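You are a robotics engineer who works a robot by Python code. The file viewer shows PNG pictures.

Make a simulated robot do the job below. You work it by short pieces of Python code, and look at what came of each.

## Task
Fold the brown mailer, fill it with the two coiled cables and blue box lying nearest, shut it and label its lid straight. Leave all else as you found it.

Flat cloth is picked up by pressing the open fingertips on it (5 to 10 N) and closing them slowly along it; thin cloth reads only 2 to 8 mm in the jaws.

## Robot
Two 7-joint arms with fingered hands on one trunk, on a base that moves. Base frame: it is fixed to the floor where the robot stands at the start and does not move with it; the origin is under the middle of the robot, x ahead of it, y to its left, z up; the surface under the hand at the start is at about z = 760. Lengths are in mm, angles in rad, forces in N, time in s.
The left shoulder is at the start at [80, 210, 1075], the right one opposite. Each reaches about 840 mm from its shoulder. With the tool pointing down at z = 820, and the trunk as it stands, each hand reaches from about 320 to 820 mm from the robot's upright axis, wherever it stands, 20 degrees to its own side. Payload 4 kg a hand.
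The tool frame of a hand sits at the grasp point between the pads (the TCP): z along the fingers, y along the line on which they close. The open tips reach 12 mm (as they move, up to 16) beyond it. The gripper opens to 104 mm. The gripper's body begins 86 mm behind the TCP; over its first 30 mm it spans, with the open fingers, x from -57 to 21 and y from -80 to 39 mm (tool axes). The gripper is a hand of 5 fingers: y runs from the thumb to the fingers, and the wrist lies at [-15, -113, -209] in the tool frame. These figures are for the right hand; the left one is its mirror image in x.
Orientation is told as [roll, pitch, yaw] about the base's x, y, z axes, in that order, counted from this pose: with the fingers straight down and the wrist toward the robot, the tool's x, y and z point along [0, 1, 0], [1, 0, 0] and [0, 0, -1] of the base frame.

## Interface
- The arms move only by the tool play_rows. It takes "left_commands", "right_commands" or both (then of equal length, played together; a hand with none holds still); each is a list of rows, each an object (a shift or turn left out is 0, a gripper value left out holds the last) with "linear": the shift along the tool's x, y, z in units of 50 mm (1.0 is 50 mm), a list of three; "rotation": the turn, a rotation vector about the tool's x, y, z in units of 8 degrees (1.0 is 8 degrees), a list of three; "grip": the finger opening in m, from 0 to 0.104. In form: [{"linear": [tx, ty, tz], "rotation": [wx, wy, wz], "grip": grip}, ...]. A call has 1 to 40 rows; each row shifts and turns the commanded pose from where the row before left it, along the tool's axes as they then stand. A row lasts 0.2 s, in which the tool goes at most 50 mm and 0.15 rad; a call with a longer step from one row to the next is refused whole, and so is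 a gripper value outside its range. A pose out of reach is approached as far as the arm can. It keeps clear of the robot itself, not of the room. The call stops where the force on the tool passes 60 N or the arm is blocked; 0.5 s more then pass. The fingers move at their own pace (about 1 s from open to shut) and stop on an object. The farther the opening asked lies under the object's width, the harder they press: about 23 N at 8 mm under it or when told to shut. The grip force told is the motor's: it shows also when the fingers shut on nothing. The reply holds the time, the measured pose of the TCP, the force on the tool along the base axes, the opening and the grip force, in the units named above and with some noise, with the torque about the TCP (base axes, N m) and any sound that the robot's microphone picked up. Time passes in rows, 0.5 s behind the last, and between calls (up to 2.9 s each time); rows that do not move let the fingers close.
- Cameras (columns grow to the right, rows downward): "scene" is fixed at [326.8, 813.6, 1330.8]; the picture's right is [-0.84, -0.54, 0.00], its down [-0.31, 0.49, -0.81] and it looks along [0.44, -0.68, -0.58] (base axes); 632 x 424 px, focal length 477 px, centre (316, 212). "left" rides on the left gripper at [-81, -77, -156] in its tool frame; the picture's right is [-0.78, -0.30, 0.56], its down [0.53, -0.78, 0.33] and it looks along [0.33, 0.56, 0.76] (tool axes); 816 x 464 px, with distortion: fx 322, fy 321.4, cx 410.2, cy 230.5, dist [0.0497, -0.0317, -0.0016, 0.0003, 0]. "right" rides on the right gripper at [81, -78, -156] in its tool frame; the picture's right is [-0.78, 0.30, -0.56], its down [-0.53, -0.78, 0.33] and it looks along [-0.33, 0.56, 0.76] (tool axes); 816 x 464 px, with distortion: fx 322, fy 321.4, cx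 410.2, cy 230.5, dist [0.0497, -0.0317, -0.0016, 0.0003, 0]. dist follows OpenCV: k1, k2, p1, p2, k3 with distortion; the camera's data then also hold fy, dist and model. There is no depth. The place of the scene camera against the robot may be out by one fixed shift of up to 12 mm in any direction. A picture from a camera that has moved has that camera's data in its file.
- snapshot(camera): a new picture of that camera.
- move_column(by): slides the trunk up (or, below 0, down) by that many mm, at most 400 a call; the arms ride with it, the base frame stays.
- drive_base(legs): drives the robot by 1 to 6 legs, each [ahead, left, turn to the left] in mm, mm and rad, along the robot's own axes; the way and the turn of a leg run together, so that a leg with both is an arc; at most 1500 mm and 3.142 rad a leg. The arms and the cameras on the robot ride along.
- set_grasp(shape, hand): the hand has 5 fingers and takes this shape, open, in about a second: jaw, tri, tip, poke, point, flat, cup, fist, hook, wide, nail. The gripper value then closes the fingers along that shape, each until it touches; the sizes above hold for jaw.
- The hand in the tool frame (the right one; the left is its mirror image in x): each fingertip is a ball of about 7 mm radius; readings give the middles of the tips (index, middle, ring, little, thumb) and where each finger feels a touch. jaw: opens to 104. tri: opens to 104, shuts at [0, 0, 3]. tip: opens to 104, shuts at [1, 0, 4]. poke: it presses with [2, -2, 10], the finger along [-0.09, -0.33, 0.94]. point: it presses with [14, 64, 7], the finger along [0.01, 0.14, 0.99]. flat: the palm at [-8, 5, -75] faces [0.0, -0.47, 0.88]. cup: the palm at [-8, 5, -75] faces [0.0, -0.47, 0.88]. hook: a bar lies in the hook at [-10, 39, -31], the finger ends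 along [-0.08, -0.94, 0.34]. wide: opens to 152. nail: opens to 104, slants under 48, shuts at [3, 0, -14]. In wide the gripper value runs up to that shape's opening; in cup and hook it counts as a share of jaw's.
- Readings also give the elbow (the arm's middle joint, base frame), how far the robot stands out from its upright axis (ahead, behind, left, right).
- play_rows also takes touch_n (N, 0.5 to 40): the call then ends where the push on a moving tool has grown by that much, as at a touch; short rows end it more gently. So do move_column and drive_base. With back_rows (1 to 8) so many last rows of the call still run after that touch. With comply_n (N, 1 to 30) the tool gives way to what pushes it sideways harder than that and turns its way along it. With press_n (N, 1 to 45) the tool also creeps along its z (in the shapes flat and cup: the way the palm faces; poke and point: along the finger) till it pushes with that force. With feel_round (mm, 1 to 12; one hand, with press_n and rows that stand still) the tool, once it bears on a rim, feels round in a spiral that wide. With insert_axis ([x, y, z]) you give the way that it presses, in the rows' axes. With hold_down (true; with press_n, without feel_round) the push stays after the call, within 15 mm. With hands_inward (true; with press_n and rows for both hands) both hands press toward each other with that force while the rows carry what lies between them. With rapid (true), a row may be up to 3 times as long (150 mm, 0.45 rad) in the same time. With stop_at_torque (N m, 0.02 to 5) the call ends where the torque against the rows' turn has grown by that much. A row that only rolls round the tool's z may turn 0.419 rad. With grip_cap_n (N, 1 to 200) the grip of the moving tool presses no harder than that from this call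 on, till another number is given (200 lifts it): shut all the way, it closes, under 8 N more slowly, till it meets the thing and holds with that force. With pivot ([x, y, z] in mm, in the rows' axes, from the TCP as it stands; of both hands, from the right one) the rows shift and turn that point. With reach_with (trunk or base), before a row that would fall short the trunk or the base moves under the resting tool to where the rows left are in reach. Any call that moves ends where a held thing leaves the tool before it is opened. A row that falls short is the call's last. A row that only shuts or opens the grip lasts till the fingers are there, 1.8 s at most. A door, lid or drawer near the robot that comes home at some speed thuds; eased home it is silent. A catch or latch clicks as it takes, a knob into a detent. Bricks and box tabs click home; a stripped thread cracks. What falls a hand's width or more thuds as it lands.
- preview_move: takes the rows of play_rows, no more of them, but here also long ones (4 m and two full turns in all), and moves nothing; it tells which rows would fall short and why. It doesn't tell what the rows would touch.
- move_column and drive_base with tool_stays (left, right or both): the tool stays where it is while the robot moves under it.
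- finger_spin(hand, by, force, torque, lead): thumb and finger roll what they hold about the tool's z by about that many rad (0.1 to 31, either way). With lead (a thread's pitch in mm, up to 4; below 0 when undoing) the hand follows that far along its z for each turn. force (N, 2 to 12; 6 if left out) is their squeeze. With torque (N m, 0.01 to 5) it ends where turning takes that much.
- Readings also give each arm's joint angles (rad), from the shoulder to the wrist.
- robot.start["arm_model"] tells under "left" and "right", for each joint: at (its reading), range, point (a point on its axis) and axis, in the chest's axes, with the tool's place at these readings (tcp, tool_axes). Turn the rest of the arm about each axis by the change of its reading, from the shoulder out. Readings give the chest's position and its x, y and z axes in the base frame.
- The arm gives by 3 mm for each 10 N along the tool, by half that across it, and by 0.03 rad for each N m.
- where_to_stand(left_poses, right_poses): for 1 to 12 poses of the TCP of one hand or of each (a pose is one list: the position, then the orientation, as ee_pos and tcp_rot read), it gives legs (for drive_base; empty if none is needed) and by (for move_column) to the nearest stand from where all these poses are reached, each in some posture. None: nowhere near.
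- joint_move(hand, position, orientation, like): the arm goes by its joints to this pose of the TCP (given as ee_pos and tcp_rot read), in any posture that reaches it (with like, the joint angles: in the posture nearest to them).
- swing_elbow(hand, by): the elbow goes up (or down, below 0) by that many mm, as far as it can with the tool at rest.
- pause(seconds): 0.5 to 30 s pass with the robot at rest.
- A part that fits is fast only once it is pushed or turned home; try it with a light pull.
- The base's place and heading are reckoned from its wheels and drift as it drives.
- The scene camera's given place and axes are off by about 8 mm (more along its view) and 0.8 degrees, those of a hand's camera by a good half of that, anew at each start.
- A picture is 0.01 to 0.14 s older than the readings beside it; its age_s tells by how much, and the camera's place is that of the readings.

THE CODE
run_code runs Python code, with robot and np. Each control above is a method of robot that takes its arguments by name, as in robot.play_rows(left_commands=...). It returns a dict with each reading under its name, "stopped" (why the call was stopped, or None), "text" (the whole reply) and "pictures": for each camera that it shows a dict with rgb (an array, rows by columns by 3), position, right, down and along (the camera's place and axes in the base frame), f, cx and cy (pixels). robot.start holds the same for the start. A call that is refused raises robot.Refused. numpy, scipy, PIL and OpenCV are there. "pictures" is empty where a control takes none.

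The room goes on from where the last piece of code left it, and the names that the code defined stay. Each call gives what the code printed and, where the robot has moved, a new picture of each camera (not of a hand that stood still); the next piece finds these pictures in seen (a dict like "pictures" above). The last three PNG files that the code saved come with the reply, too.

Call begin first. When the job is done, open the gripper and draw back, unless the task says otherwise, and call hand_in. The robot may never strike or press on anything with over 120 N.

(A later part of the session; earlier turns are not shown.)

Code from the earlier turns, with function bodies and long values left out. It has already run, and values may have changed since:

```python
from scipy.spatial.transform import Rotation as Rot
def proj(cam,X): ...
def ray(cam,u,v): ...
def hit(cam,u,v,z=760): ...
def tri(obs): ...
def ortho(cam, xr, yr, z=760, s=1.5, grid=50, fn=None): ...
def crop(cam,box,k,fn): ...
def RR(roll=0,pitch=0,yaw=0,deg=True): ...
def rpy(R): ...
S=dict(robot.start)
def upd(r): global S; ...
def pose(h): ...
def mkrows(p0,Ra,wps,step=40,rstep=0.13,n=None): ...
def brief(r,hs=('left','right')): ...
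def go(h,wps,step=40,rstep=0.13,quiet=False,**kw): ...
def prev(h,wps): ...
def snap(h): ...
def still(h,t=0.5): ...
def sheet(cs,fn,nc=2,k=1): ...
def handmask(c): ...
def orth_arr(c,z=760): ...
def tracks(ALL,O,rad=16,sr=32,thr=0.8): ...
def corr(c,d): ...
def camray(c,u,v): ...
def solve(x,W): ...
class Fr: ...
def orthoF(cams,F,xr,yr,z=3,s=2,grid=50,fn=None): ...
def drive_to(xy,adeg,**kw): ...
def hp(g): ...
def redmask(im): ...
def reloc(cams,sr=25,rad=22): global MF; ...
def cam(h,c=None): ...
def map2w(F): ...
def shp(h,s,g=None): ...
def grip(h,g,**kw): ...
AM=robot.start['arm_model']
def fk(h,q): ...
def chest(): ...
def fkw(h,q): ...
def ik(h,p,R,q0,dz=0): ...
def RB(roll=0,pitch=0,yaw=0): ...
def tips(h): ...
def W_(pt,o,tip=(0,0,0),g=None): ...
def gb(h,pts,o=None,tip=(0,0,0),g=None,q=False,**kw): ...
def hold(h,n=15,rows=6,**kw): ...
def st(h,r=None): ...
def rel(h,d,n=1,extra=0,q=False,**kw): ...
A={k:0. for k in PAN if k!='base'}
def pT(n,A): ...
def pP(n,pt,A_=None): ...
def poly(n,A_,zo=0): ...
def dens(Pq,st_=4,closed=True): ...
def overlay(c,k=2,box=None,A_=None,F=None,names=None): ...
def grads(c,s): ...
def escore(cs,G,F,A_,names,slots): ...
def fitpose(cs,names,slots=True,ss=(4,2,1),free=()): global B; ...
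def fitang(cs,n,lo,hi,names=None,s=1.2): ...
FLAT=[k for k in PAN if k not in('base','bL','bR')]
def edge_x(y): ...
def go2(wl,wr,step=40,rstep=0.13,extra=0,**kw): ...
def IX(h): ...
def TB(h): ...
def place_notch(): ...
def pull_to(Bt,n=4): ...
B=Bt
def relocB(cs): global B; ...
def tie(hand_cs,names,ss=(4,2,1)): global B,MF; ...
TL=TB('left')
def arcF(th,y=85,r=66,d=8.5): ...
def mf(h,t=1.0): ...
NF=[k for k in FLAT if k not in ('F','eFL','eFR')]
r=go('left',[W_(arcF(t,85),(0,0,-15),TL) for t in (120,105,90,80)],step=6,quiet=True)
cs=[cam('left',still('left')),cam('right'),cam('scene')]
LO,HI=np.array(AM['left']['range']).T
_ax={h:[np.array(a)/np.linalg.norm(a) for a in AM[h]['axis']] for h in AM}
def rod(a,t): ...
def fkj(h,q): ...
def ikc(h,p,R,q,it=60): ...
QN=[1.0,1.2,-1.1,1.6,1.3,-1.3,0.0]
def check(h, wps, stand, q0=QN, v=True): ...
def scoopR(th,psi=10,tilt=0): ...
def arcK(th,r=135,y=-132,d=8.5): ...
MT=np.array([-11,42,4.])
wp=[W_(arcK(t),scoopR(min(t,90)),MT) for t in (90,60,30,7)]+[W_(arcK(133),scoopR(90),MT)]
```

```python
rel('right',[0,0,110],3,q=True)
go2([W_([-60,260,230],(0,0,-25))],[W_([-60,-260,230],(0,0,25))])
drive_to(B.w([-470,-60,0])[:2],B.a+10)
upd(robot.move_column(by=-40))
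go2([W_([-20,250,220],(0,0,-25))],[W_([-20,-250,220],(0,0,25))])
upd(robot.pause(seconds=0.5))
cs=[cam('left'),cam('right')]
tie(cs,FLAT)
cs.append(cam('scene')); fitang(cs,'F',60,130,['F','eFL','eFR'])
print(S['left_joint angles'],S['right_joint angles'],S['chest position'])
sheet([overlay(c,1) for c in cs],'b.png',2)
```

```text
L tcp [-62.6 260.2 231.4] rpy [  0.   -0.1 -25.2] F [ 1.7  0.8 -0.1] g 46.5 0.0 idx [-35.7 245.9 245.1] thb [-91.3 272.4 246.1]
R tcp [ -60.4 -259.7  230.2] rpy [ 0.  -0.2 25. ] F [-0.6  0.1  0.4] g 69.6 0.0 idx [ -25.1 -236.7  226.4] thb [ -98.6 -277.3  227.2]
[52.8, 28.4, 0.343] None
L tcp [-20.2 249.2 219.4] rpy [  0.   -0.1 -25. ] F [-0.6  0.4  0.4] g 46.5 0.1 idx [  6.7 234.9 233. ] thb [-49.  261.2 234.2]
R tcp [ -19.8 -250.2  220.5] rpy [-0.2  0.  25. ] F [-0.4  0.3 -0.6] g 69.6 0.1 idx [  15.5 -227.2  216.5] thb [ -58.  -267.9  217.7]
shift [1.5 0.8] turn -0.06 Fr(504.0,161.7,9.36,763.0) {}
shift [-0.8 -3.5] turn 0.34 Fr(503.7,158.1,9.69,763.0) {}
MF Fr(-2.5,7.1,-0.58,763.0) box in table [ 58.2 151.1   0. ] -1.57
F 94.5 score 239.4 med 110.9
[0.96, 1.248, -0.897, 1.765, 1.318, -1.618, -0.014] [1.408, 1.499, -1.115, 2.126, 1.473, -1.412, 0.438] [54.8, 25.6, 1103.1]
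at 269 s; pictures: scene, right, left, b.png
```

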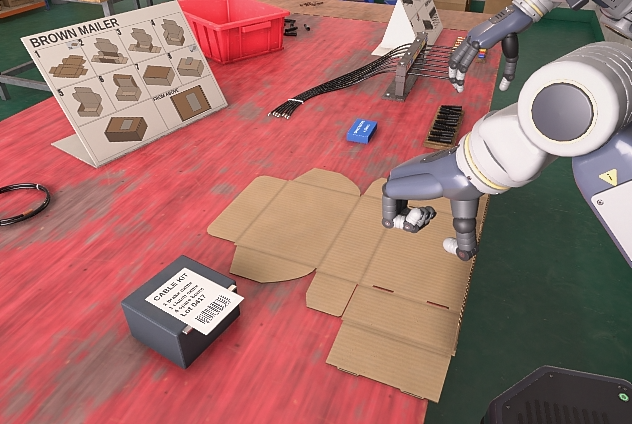

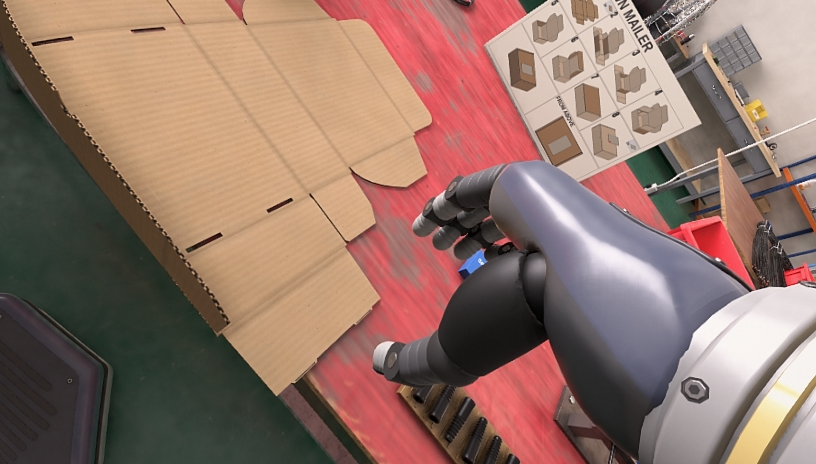

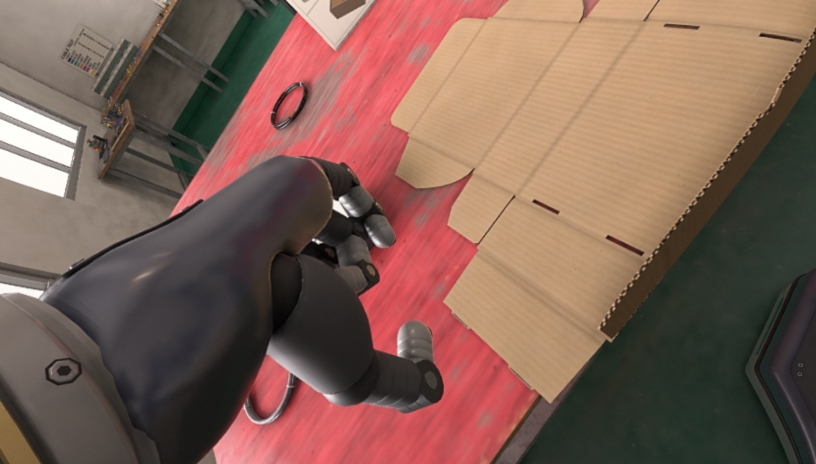

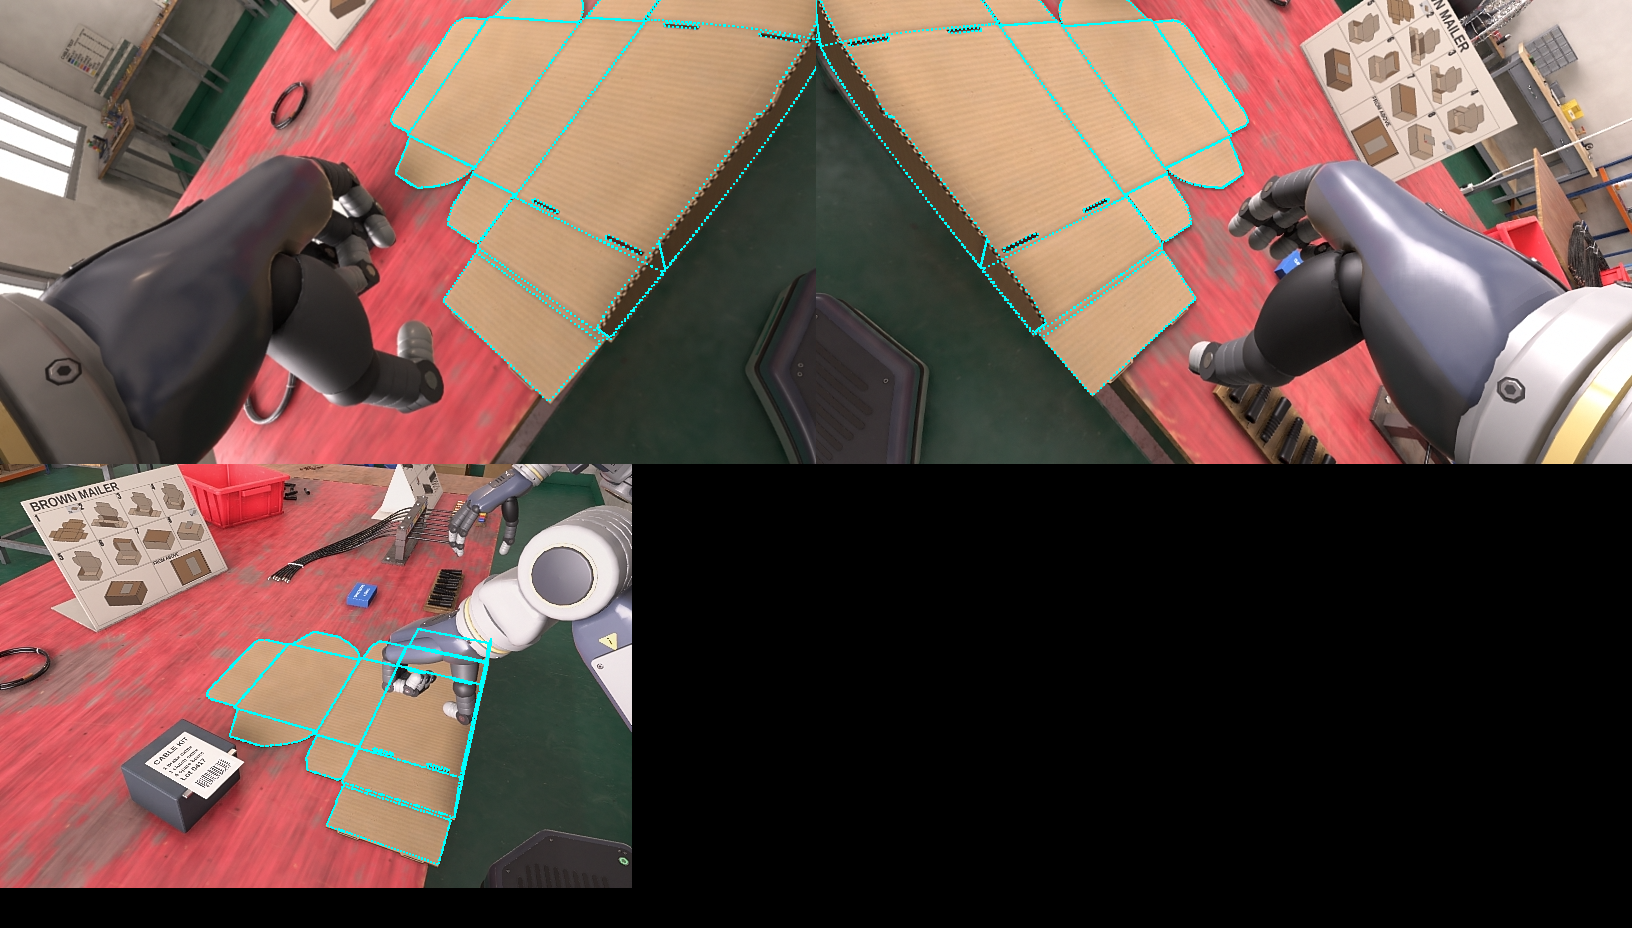

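```python
grip('right',104); MT=np.array(S['right_fingertips'][1]); print(MT)
wp=[W_([100,-250,230],RB(0,-30,60),MT),W_([170,-230,190],scoopR(80,10,20),MT),W_([210,-215,130],scoopR(40,10,15),MT),W_([222,-212,70],scoopR(3,10,8),MT)]
p,R=pose('right'); rows=mkrows(p,R,wp); print(len(rows))
r=robot.preview_move(right_commands=rows+mkrows(wp[-1][0],wp[-1][1],[W_([222,-212,10],scoopR(3,10,8),MT),W_([222,-132,10],scoopR(3,10,8),MT)])); print(r['text'])
if 'every row' in r['text']:
    r=go('right',wp,quiet=True); st('right',r); print(tips('right').round(),S['right_joint angles'])
```

```text
[-11.1  59.2   4.1]
34
every row is in reach
right fingertips at the last pose, as now bent (base frame): [[762.0, 69.0, 776.0], [745.0, 70.0, 773.0], [729.0, 66.0, 772.0], [713.0, 48.0, 776.0], [750.0, 82.0, 891.0]]
R tcp [ 231.2 -207.3  128.8] rpy [ 22.2  82.4 -77.8] F [ 0.7 -0.4 -0.6] g 96.2 0.1 idx [ 238.8 -212.4   72.2] thb [ 230.3 -198.9  187.3]
[[ 239. -212.   72.]
 [ 223. -209.   69.]
 [ 206. -210.   68.]
 [ 186. -226.   72.]
 [ 230. -199.  187.]] [0.77, 1.311, -1.243, 0.7, 1.937, -1.37, 1.7]
at 282 s; pictures: scene, right
```

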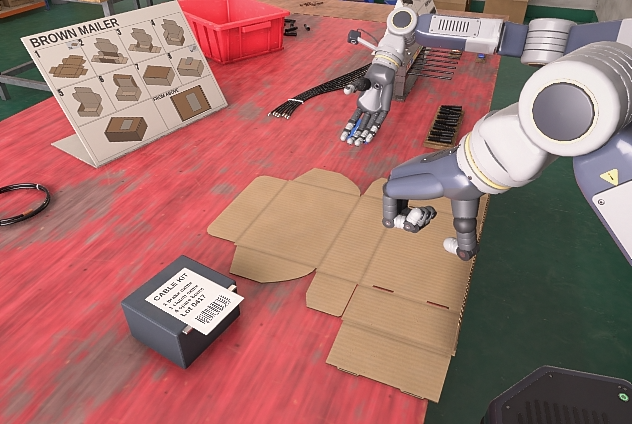

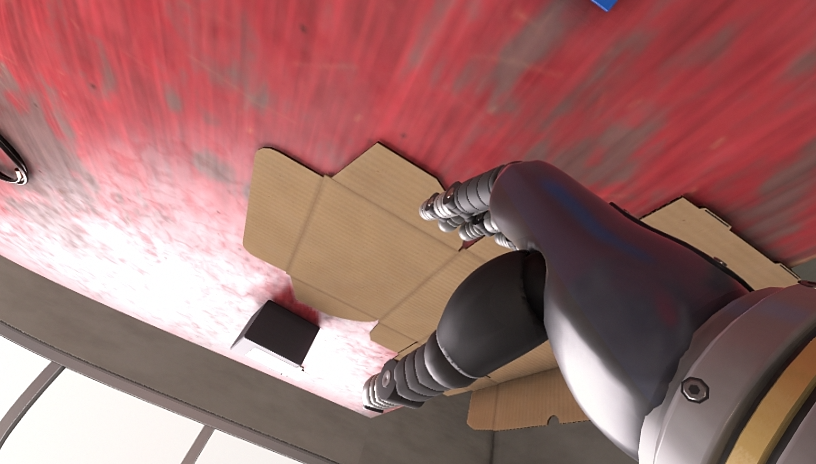

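```python
RS=scoopR(0,10,8)
gb('right',[232,-205,25],RS,MT)
r=gb('right',[232,-205,0],RS,MT,touch_n=2.5,step=3); rel('right',[0,0,2.5]); print(tips('right').round())
TL=TB('left')
gb('left',[-72,30,130],(0,-14,-40),TL)
gb('left',[-72,30,92],(0,-14,-40),TL)
gb('left',[-72,30,78],(0,-14,-40),TL,touch_n=2.5,step=2)
```

```text
R tcp [ 243.8 -204.3   85.4] rpy [  -0.2   82.1 -100.6] F [0.8 0.5 0.1] g 96.2 0.3 idx [ 248.3 -209.8   28.5] thb [ 246.  -195.5  143.8]
R tcp [ 243.9 -202.9   66.3] rpy [  -0.6   82.  -100.5] F [-0.1  0.1  0.4] g 96.1 0.1 idx [ 248.4 -208.4    9.4] thb [ 246.1 -194.   124.7]
  STOPPED: stopped in row 8 (right hand): the force on the tool changed by as much as was asked; the 
  > right_touch: [-, [-11.0, 72.5, -10.5], -, -, -]
R tcp [ 244.2 -204.7   69.7] rpy [  -0.4   82.  -100.2] F [-0.1 -1.3  0.3] g 96.2 0.0 idx [ 248.8 -210.2   12.8] thb [ 246.4 -195.8  128.1]
  > right_touch: [-, [-11.2, 74.5, -12.4], -, -, -]
[[ 249. -210.   13.]
 [ 232. -208.    9.]
 [ 216. -208.   11.]
 [ 196. -224.   16.]
 [ 246. -196.  128.]]
L tcp [-44.2  10.4 123.2] rpy [  0.1 -13.8 -39.9] F [ 0.4 -0.3 -0.1] g 46.5 0.0 idx [-24.9  -7.7 143.7] thb [-70.8  31.1 130.1]
L tcp [-46.3   7.6  85. ] rpy [ -0.2 -14.3 -39.8] F [-0.8  0.  -0.3] g 46.5 0.0 idx [-27.1 -10.3 105.7] thb [-73.   28.3  91.7]
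L tcp [-43.4  10.2  76.7] rpy [ -0.1 -13.6 -40.2] F [ 0.2  0.1 -0.9] g 46.6 0.0 idx [-24.2  -8.   97.1] thb [-69.9  31.1  83.8]
  STOPPED: stopped in row 7 (left hand): the force on the tool changed by as much as was asked; the c
at 294 s; pictures: scene, right, left
```

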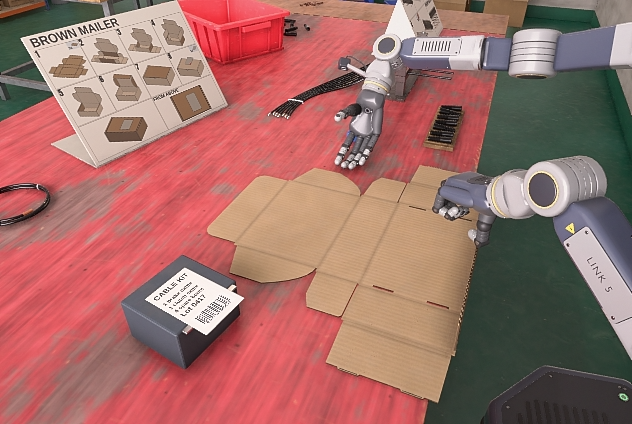

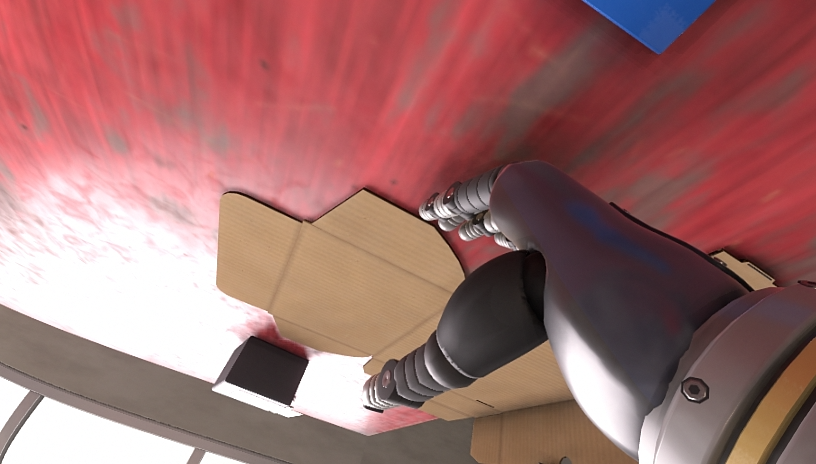

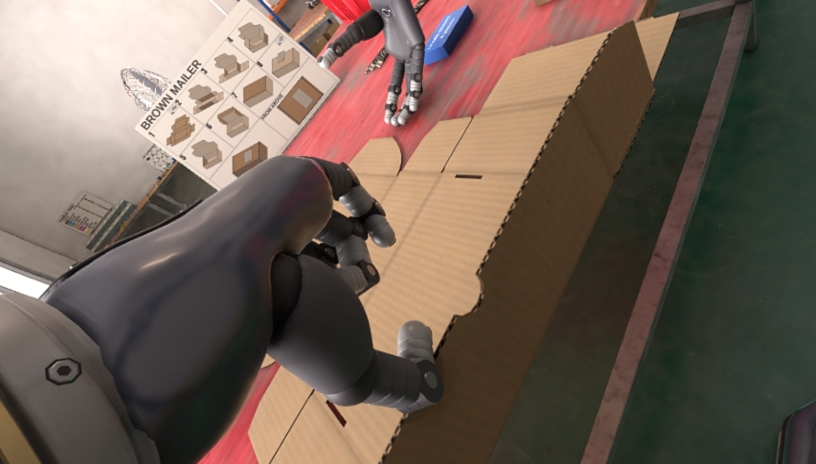

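```python
rel('left',[0,0,-3],3,3); print(mf('left',0.5))
rel('left',[-5,0,-3],4,3); print(mf('left',0.5))
```

```text
L tcp [-46.9   9.6  75.7] rpy [ -0.1 -13.6 -40.2] F [-0.9  0.1  5.2] g 46.1 0.1 idx [-27.7  -8.6  96.1] thb [-73.4  30.5  82.8]
  > left_mean force: [-0.26, -0.34, 4.97]
  > left_touch: [-, -, -, -, [0.0, -44.5, -11.1]]
[-0.07 -0.39  4.9 ]
L tcp [-50.9  10.3  72.7] rpy [ -0.1 -13.4 -40.3] F [-0.3 -0.   7.8] g 46.0 0.1 idx [-31.6  -8.   93. ] thb [-77.3  31.2  79.9]
  > left_mean force: [-0.18, 0.06, 7.31]
  > left_touch: [-, -, -, -, [0.2, -43.9, -10.5]]
[-0.58 -0.39  7.27]
at 301 s; pictures: scene, left
```

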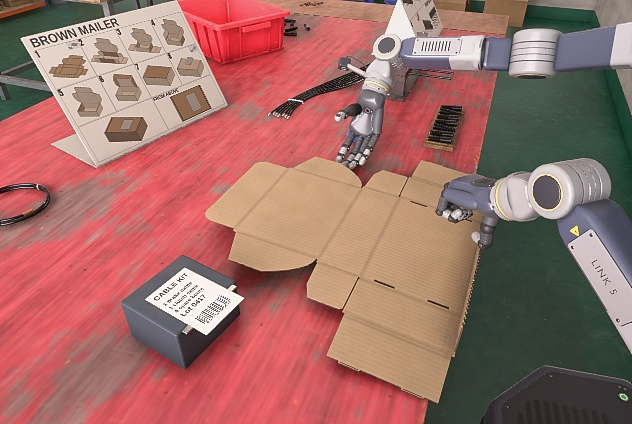

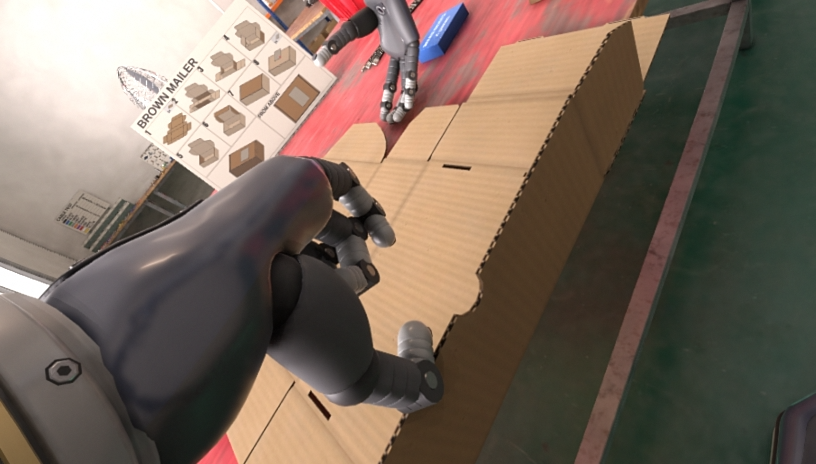

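```python
rel('left',[-4,0,-1.5],4,3); print(mf('left',0.5))
cs=[cam('left'),cam('right'),cam('scene')]
def tilted(F,al,x0=-58):
    G=Fr(F.o[0],F.o[1],F.a); Rt=rod([0,1,0],np.radians(-al)); G.R=F.R@Rt; G.o=F.w([x0,0,0])-G.R@np.array([x0,0,0.]); return G
G=[grads(c,1.2) for c in cs]
als=np.arange(0,14,.25); s_=[escore(cs,G,tilted(B,a),A,['lid','T','dL','dR'],False) for a in als]; al=als[np.argmax(s_)]; print(al,'flap height',(235+58)*np.sin(np.radians(al)))
sheet([overlay(c,1,F=tilted(B,al)) for c in cs],'b.png',2)
```

```text
L tcp [-53.4  10.2  71. ] rpy [  0.3 -13.5 -40.4] F [-0.9 -1.8  8.1] g 46.7 0.1 idx [-34.3  -8.2  91.3] thb [-79.9  31.1  78.1]
  > left_mean force: [-0.47, -1.45, 7.76]
  > left_touch: [-, -, -, -, [0.8, -44.1, -10.9]]
[-0.73 -1.23  7.18]
6.75 flap height 34.43845745514643
at 306 s; pictures: scene, left, b.png
```

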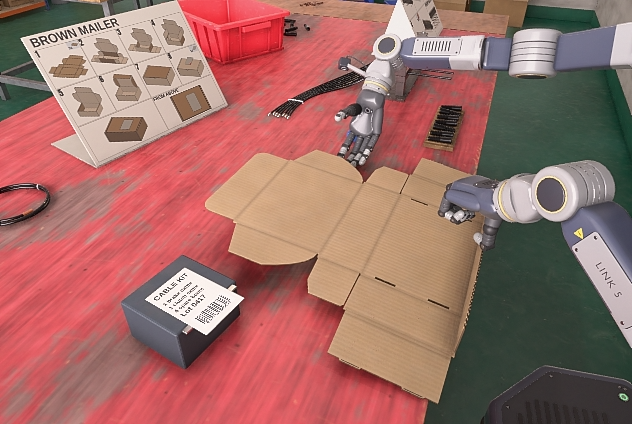

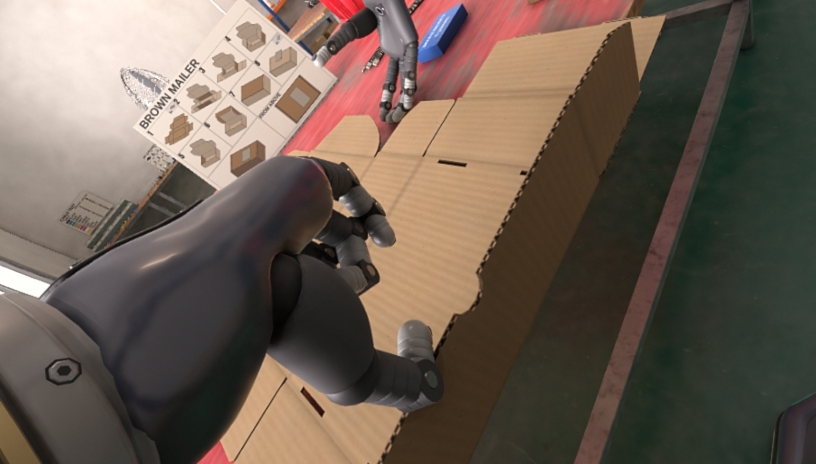

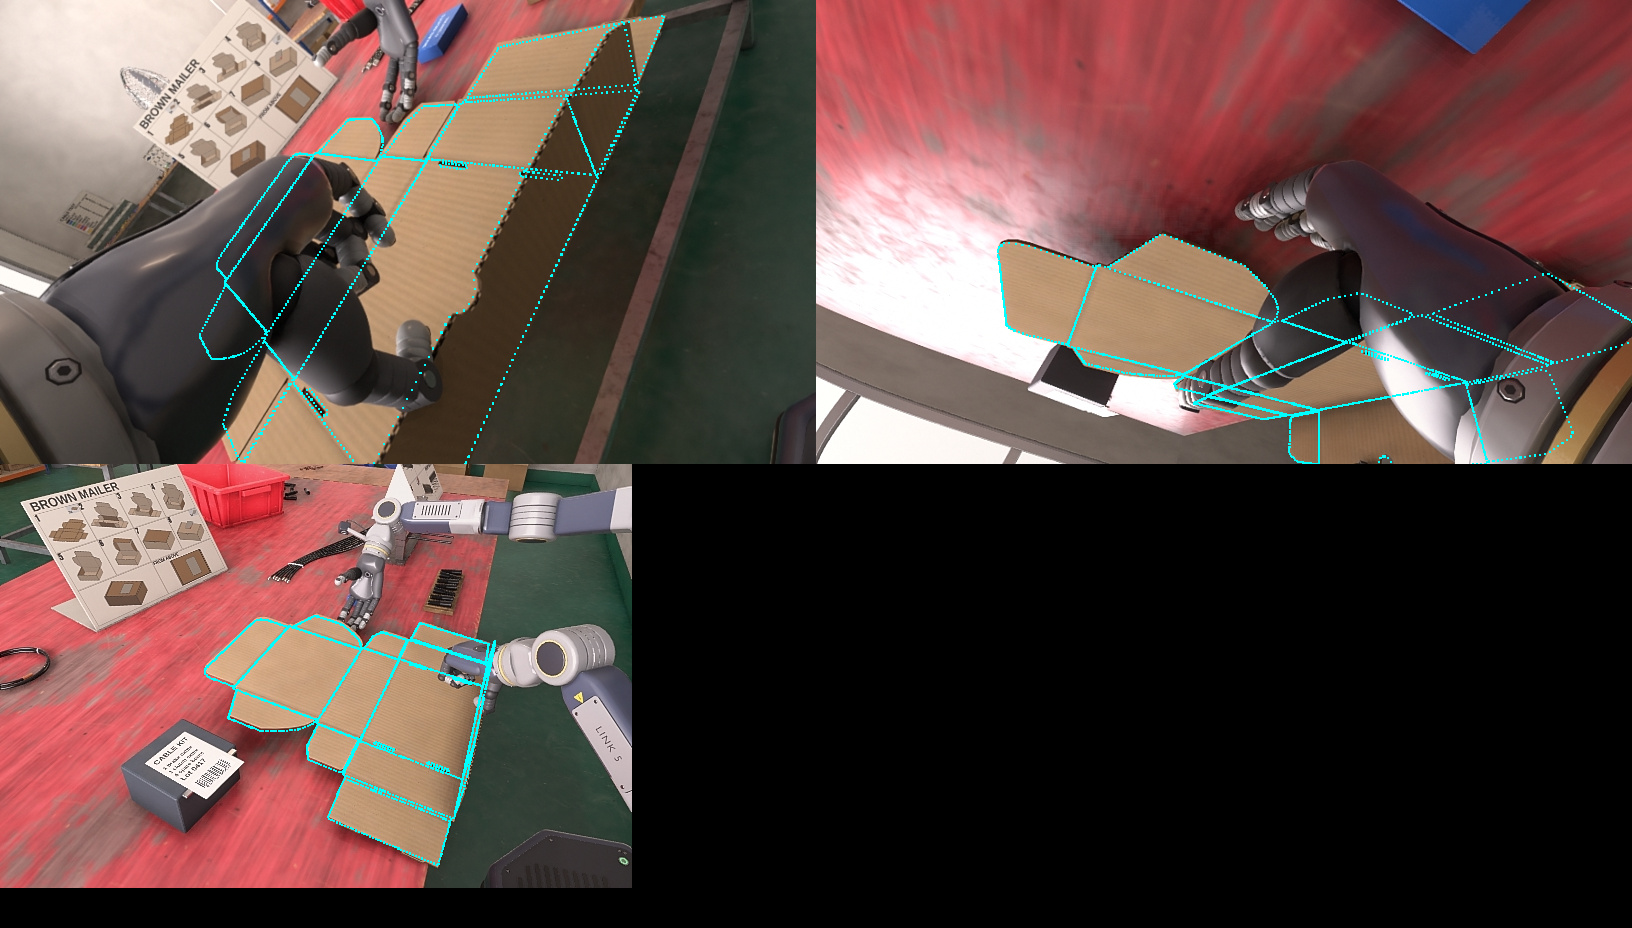

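```python
r=gb('right',[[232,-170,11],[232,-138,11]],RS,MT,step=8)
r=gb('right',[232,-136,15],scoopR(3,10,0),MT,step=8,rstep=0.04)
rel('left',[9,0,8],8,1); rel('left',[0,0,70],2,q=True)
shp('left','jaw',80)
gb('left',[-12,15,150],(0,0,-90))
gb('left',[-12,15,35],(0,0,-90))
gb('left',[-12,15,5],(0,0,-90),touch_n=8,step=4)
hold('left',28)
print(mf('right',0.5))
cs=[cam('left'),cam('right'),cam('scene')]
BS=['F','eFL','eFR','SL','SR','IL','IR']; KS=['K','eKL','eKR','lid','T','dL','dR']
fitpose(cs,BS)
fitang(cs,'K',0,20,KS)
sheet([overlay(c,1) for c in cs],'b.png',2)
```

```text
R tcp [ 243.2 -133.6   70. ] rpy [ -0.2  82.  -99.8] F [-0.7  0.5 -0.4] g 96.2 0.0 idx [ 247.9 -139.    13.1] thb [ 245.4 -124.7  128.4]
R tcp [ 238.9 -142.5   74.3] rpy [94.9 86.9 -5.4] F [-0.4  0.1 -0.4] g 96.2 0.1 idx [ 248.  -140.5   17.7] thb [ 236.5 -141.4  133.3]
L tcp [-44.8   9.1  76.4] rpy [  0.1 -14.  -40.4] F [-0.4  0.5 -0.4] g 46.7 0.0 idx [-25.8  -9.1  97. ] thb [-70.8  30.5  83.3]
left jaw 80 [[-5.8, 47.4, 3.7], [10.6, 48.6, 4.3], [27.3, 47.9, 0.1], [41.7, 45.7, -14.1], [0.3, -48.0, 3.2]] 78.4
L tcp [-10.9  14.9 151.5] rpy [ -0.1   0.2 -89.8] F [-0.6 -0.1 -0.9] g 78.6 0.1 idx [-17.2 -31.6 147.4] thb [-10.8  62.9 148.4]
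L tcp [-11.5  15.4  34.5] rpy [ -0.1   0.2 -89.9] F [ 0.5  0.3 -0.1] g 78.6 0.1 idx [-18.  -31.1  30.4] thb [-11.3  63.4  31.4]
L tcp [-11.9  13.2  12.2] rpy [  0.3  -0.7 -90. ] F [0.7 0.1 3.6] g 78.2 0.0 idx [-18.4 -33.4   8.8] thb [-11.6  61.1   8.4]
  STOPPED: stopped in row 8 (left hand): the force on the tool changed by as much as was asked; the c
  > left_touch: [-, [13.3, 47.0, 11.2], -, -, -]
L tcp [-11.8  13.1   9.9] rpy [  0.8  -0.7 -89.9] F [-0.7 -1.  29.4] g 81.0 5.8 idx [-18.2 -33.5   6.4] thb [-11.6  61.8   6.2]
  > left_mean force: [0.22, -0.04, 23.74]
  > left_still pressing with: 28
  > left_touch: [-, [7.6, 45.5, 12.0], -, -, [-3.7, -54.5, 10.0]]
[ 0.34  0.09 -1.58]
shift [-1.8  2.8] turn -0.15 Fr(501.7,164.2,9.21,763.0) {}
K 10.0 score 396.5 med 213.5
at 328 s; pictures: scene, right, left, b.png
```

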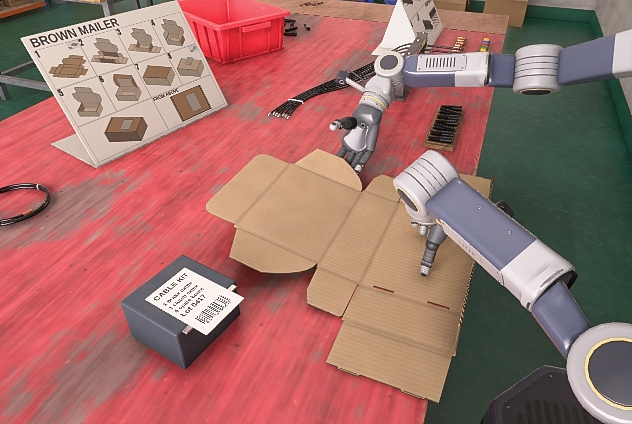

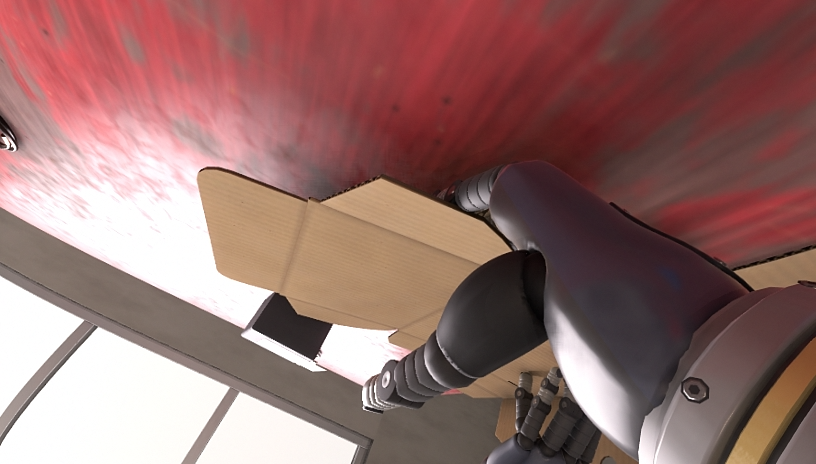

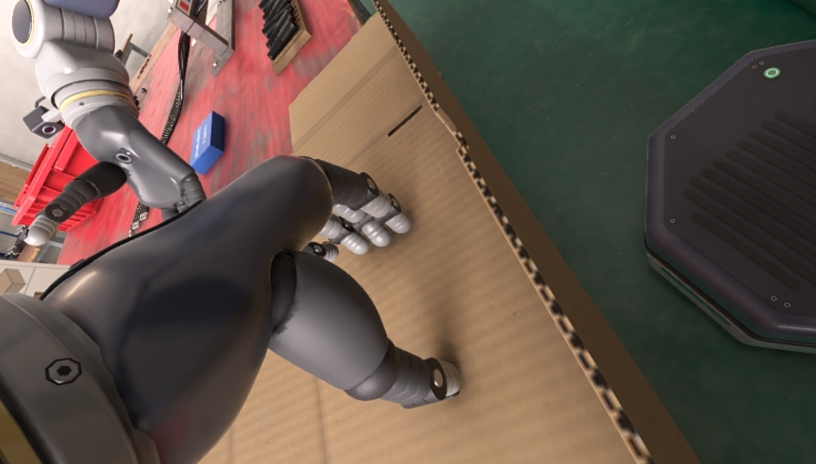

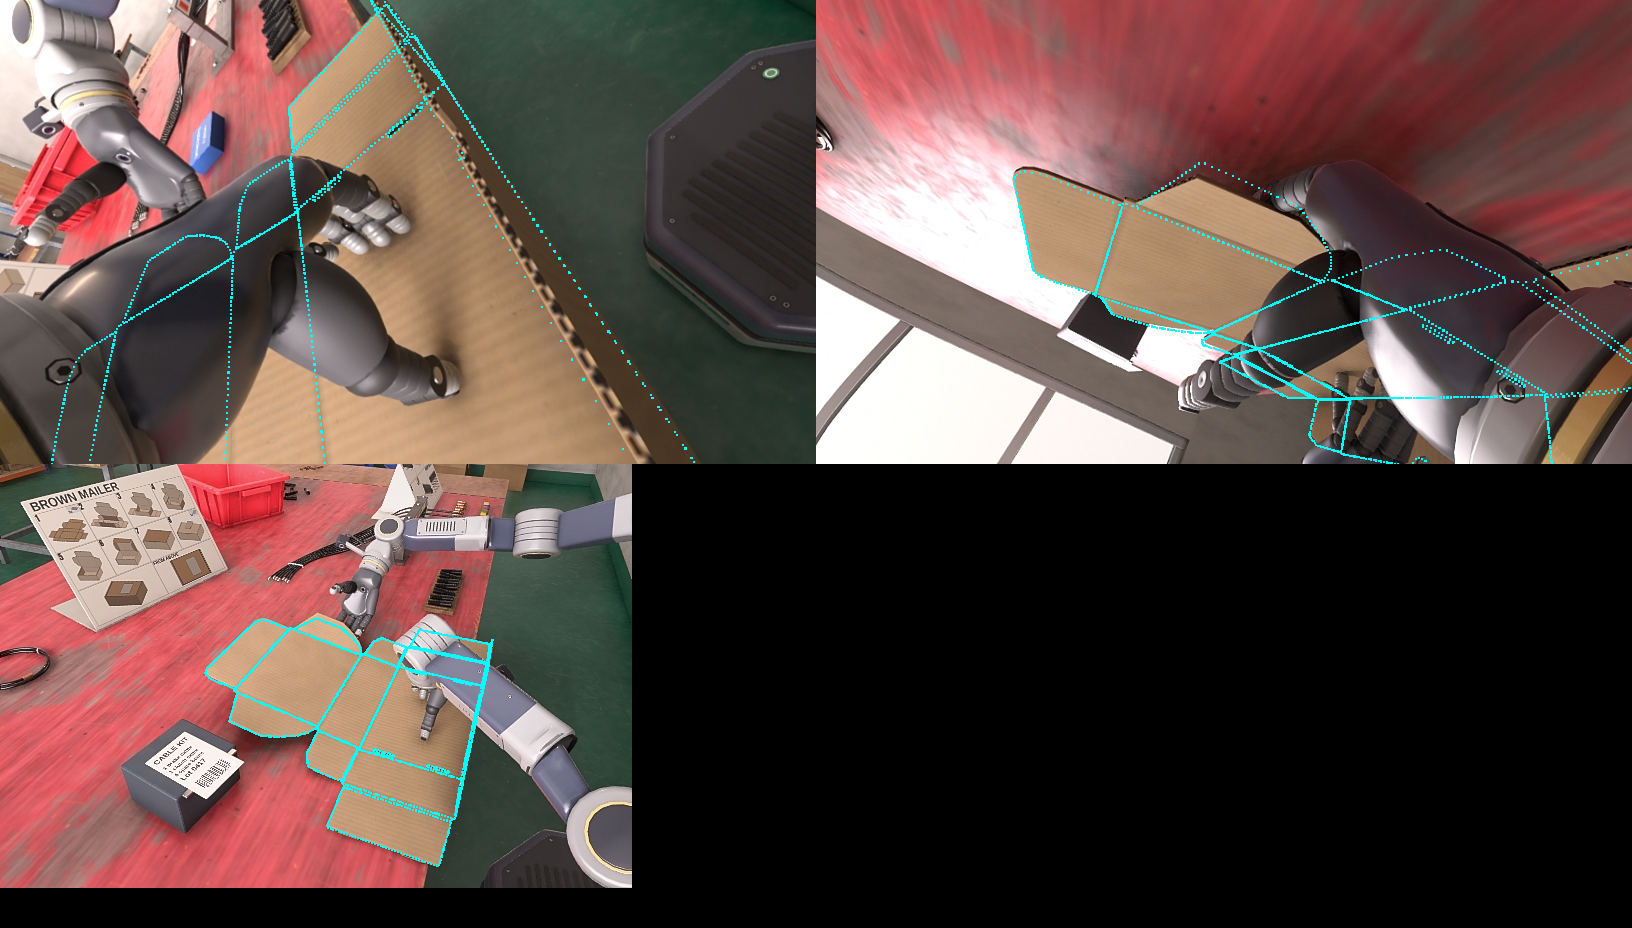

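```python
grip('right',72); MT=np.array(S['right_fingertips'][1]); print(MT,tips('right').round())
r=go('right',[W_(arcK(t,148,-128),scoopR(t),MT) for t in (15,25,35,45)],step=10,quiet=True); st('right',r); print(mf('right',0.5))
cs=[cam('left'),cam('right'),cam('scene')]
fitpose(cs,BS,ss=(2,1))
fitang(cs,'K',25,65,KS)
sheet([overlay(c,1) for c in cs],'b.png',2)
```

```text
[-11.   44.    4.3] [[ 248. -141.   32.]
 [ 232. -138.   28.]
 [ 216. -140.   23.]
 [ 197. -153.   17.]
 [ 238. -140.  111.]]
R tcp [ 172.5 -135.9  138.5] rpy [100.1  44.7  -0. ] F [ 1.2 -0.7 -2.5] g 71.7 0.1 idx [ 207.2 -133.3  112.9] thb [ 142.1 -132.8  169.8]
  > right_touch: [-, [-11.9, 38.3, 4.9], [-28.5, 37.8, 1.5], [-45.0, 32.3, -33.9], -]
[ 1.19 -1.1  -2.57]
shift [0.  0.2] turn 0.03 Fr(501.8,164.4,9.24,763.0) {}
K 45.5 score 347.4 med 186.2
at 335 s; pictures: scene, right, b.png
```

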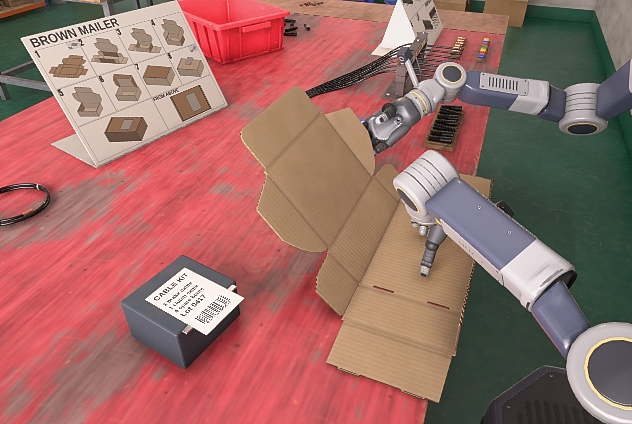

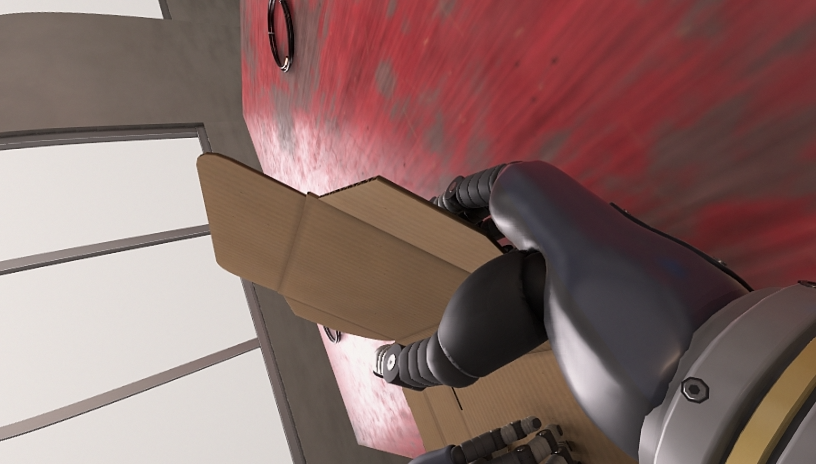

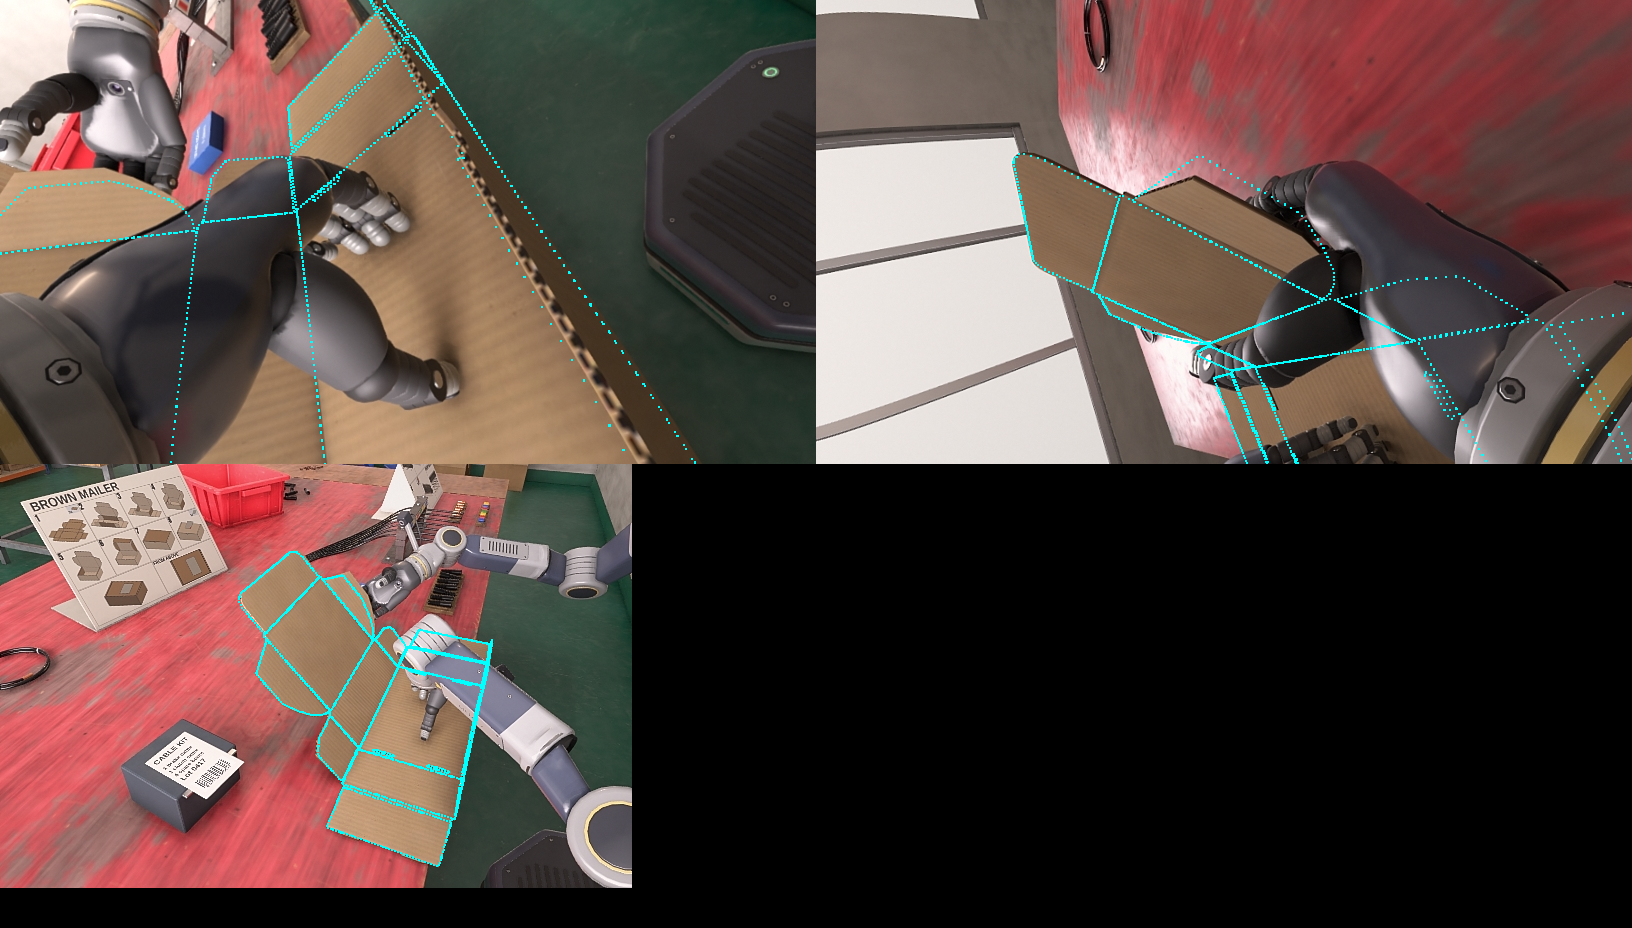

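```python
r=go('right',[W_(arcK(t,148,-128),scoopR(min(t,85)),MT) for t in (55,65,75,85,93)],step=10,quiet=True); st('right',r); print(mf('right',0.5))
cs=[cam('left'),cam('right'),cam('scene')]
fitpose(cs,BS,ss=(2,1)); fitang(cs,'K',75,110,KS)
sheet([overlay(c,1) for c in cs],'a.png',2)
r=go('right',[W_(arcK(t,148,-128),scoopR(min(t,85)),MT) for t in (85,75,65,55)],step=10,quiet=True); st('right',r); print(mf('right',0.5))
cs=[cam('left'),cam('right'),cam('scene')]
fitang(cs,'K',45,80,KS)
sheet([overlay(c,1) for c in cs],'b.png',2)
```

```text
R tcp [  42.8 -132.3  161.3] rpy [99.9  5.4 -0.1] F [ 1.8 -1.4 -0.4] g 72.1 0.0 idx [  85.8 -129.7  163.4] thb [  -0.7 -129.1  166.2]
  > right_touch: [-, -, -, [-44.6, 28.7, -37.2], -]
[ 1.48 -0.93  0.06]
shift [-0. -0.] turn 0.0 Fr(501.8,164.4,9.24,763.0) {}
K 94.5 score 372.9 med 225.4
R tcp [ 146.1 -133.8  151.2] rpy [100.3  34.8   0.4] F [ 0.2 -0.8 -1. ] g 72.1 0.2 idx [ 184.5 -130.9  131.9] thb [ 110.7 -130.9  176.9]
[-0.04 -0.31 -0.06]
K 57.0 score 336.2 med 186.0
at 343 s; pictures: scene, right, a.png, b.png
```

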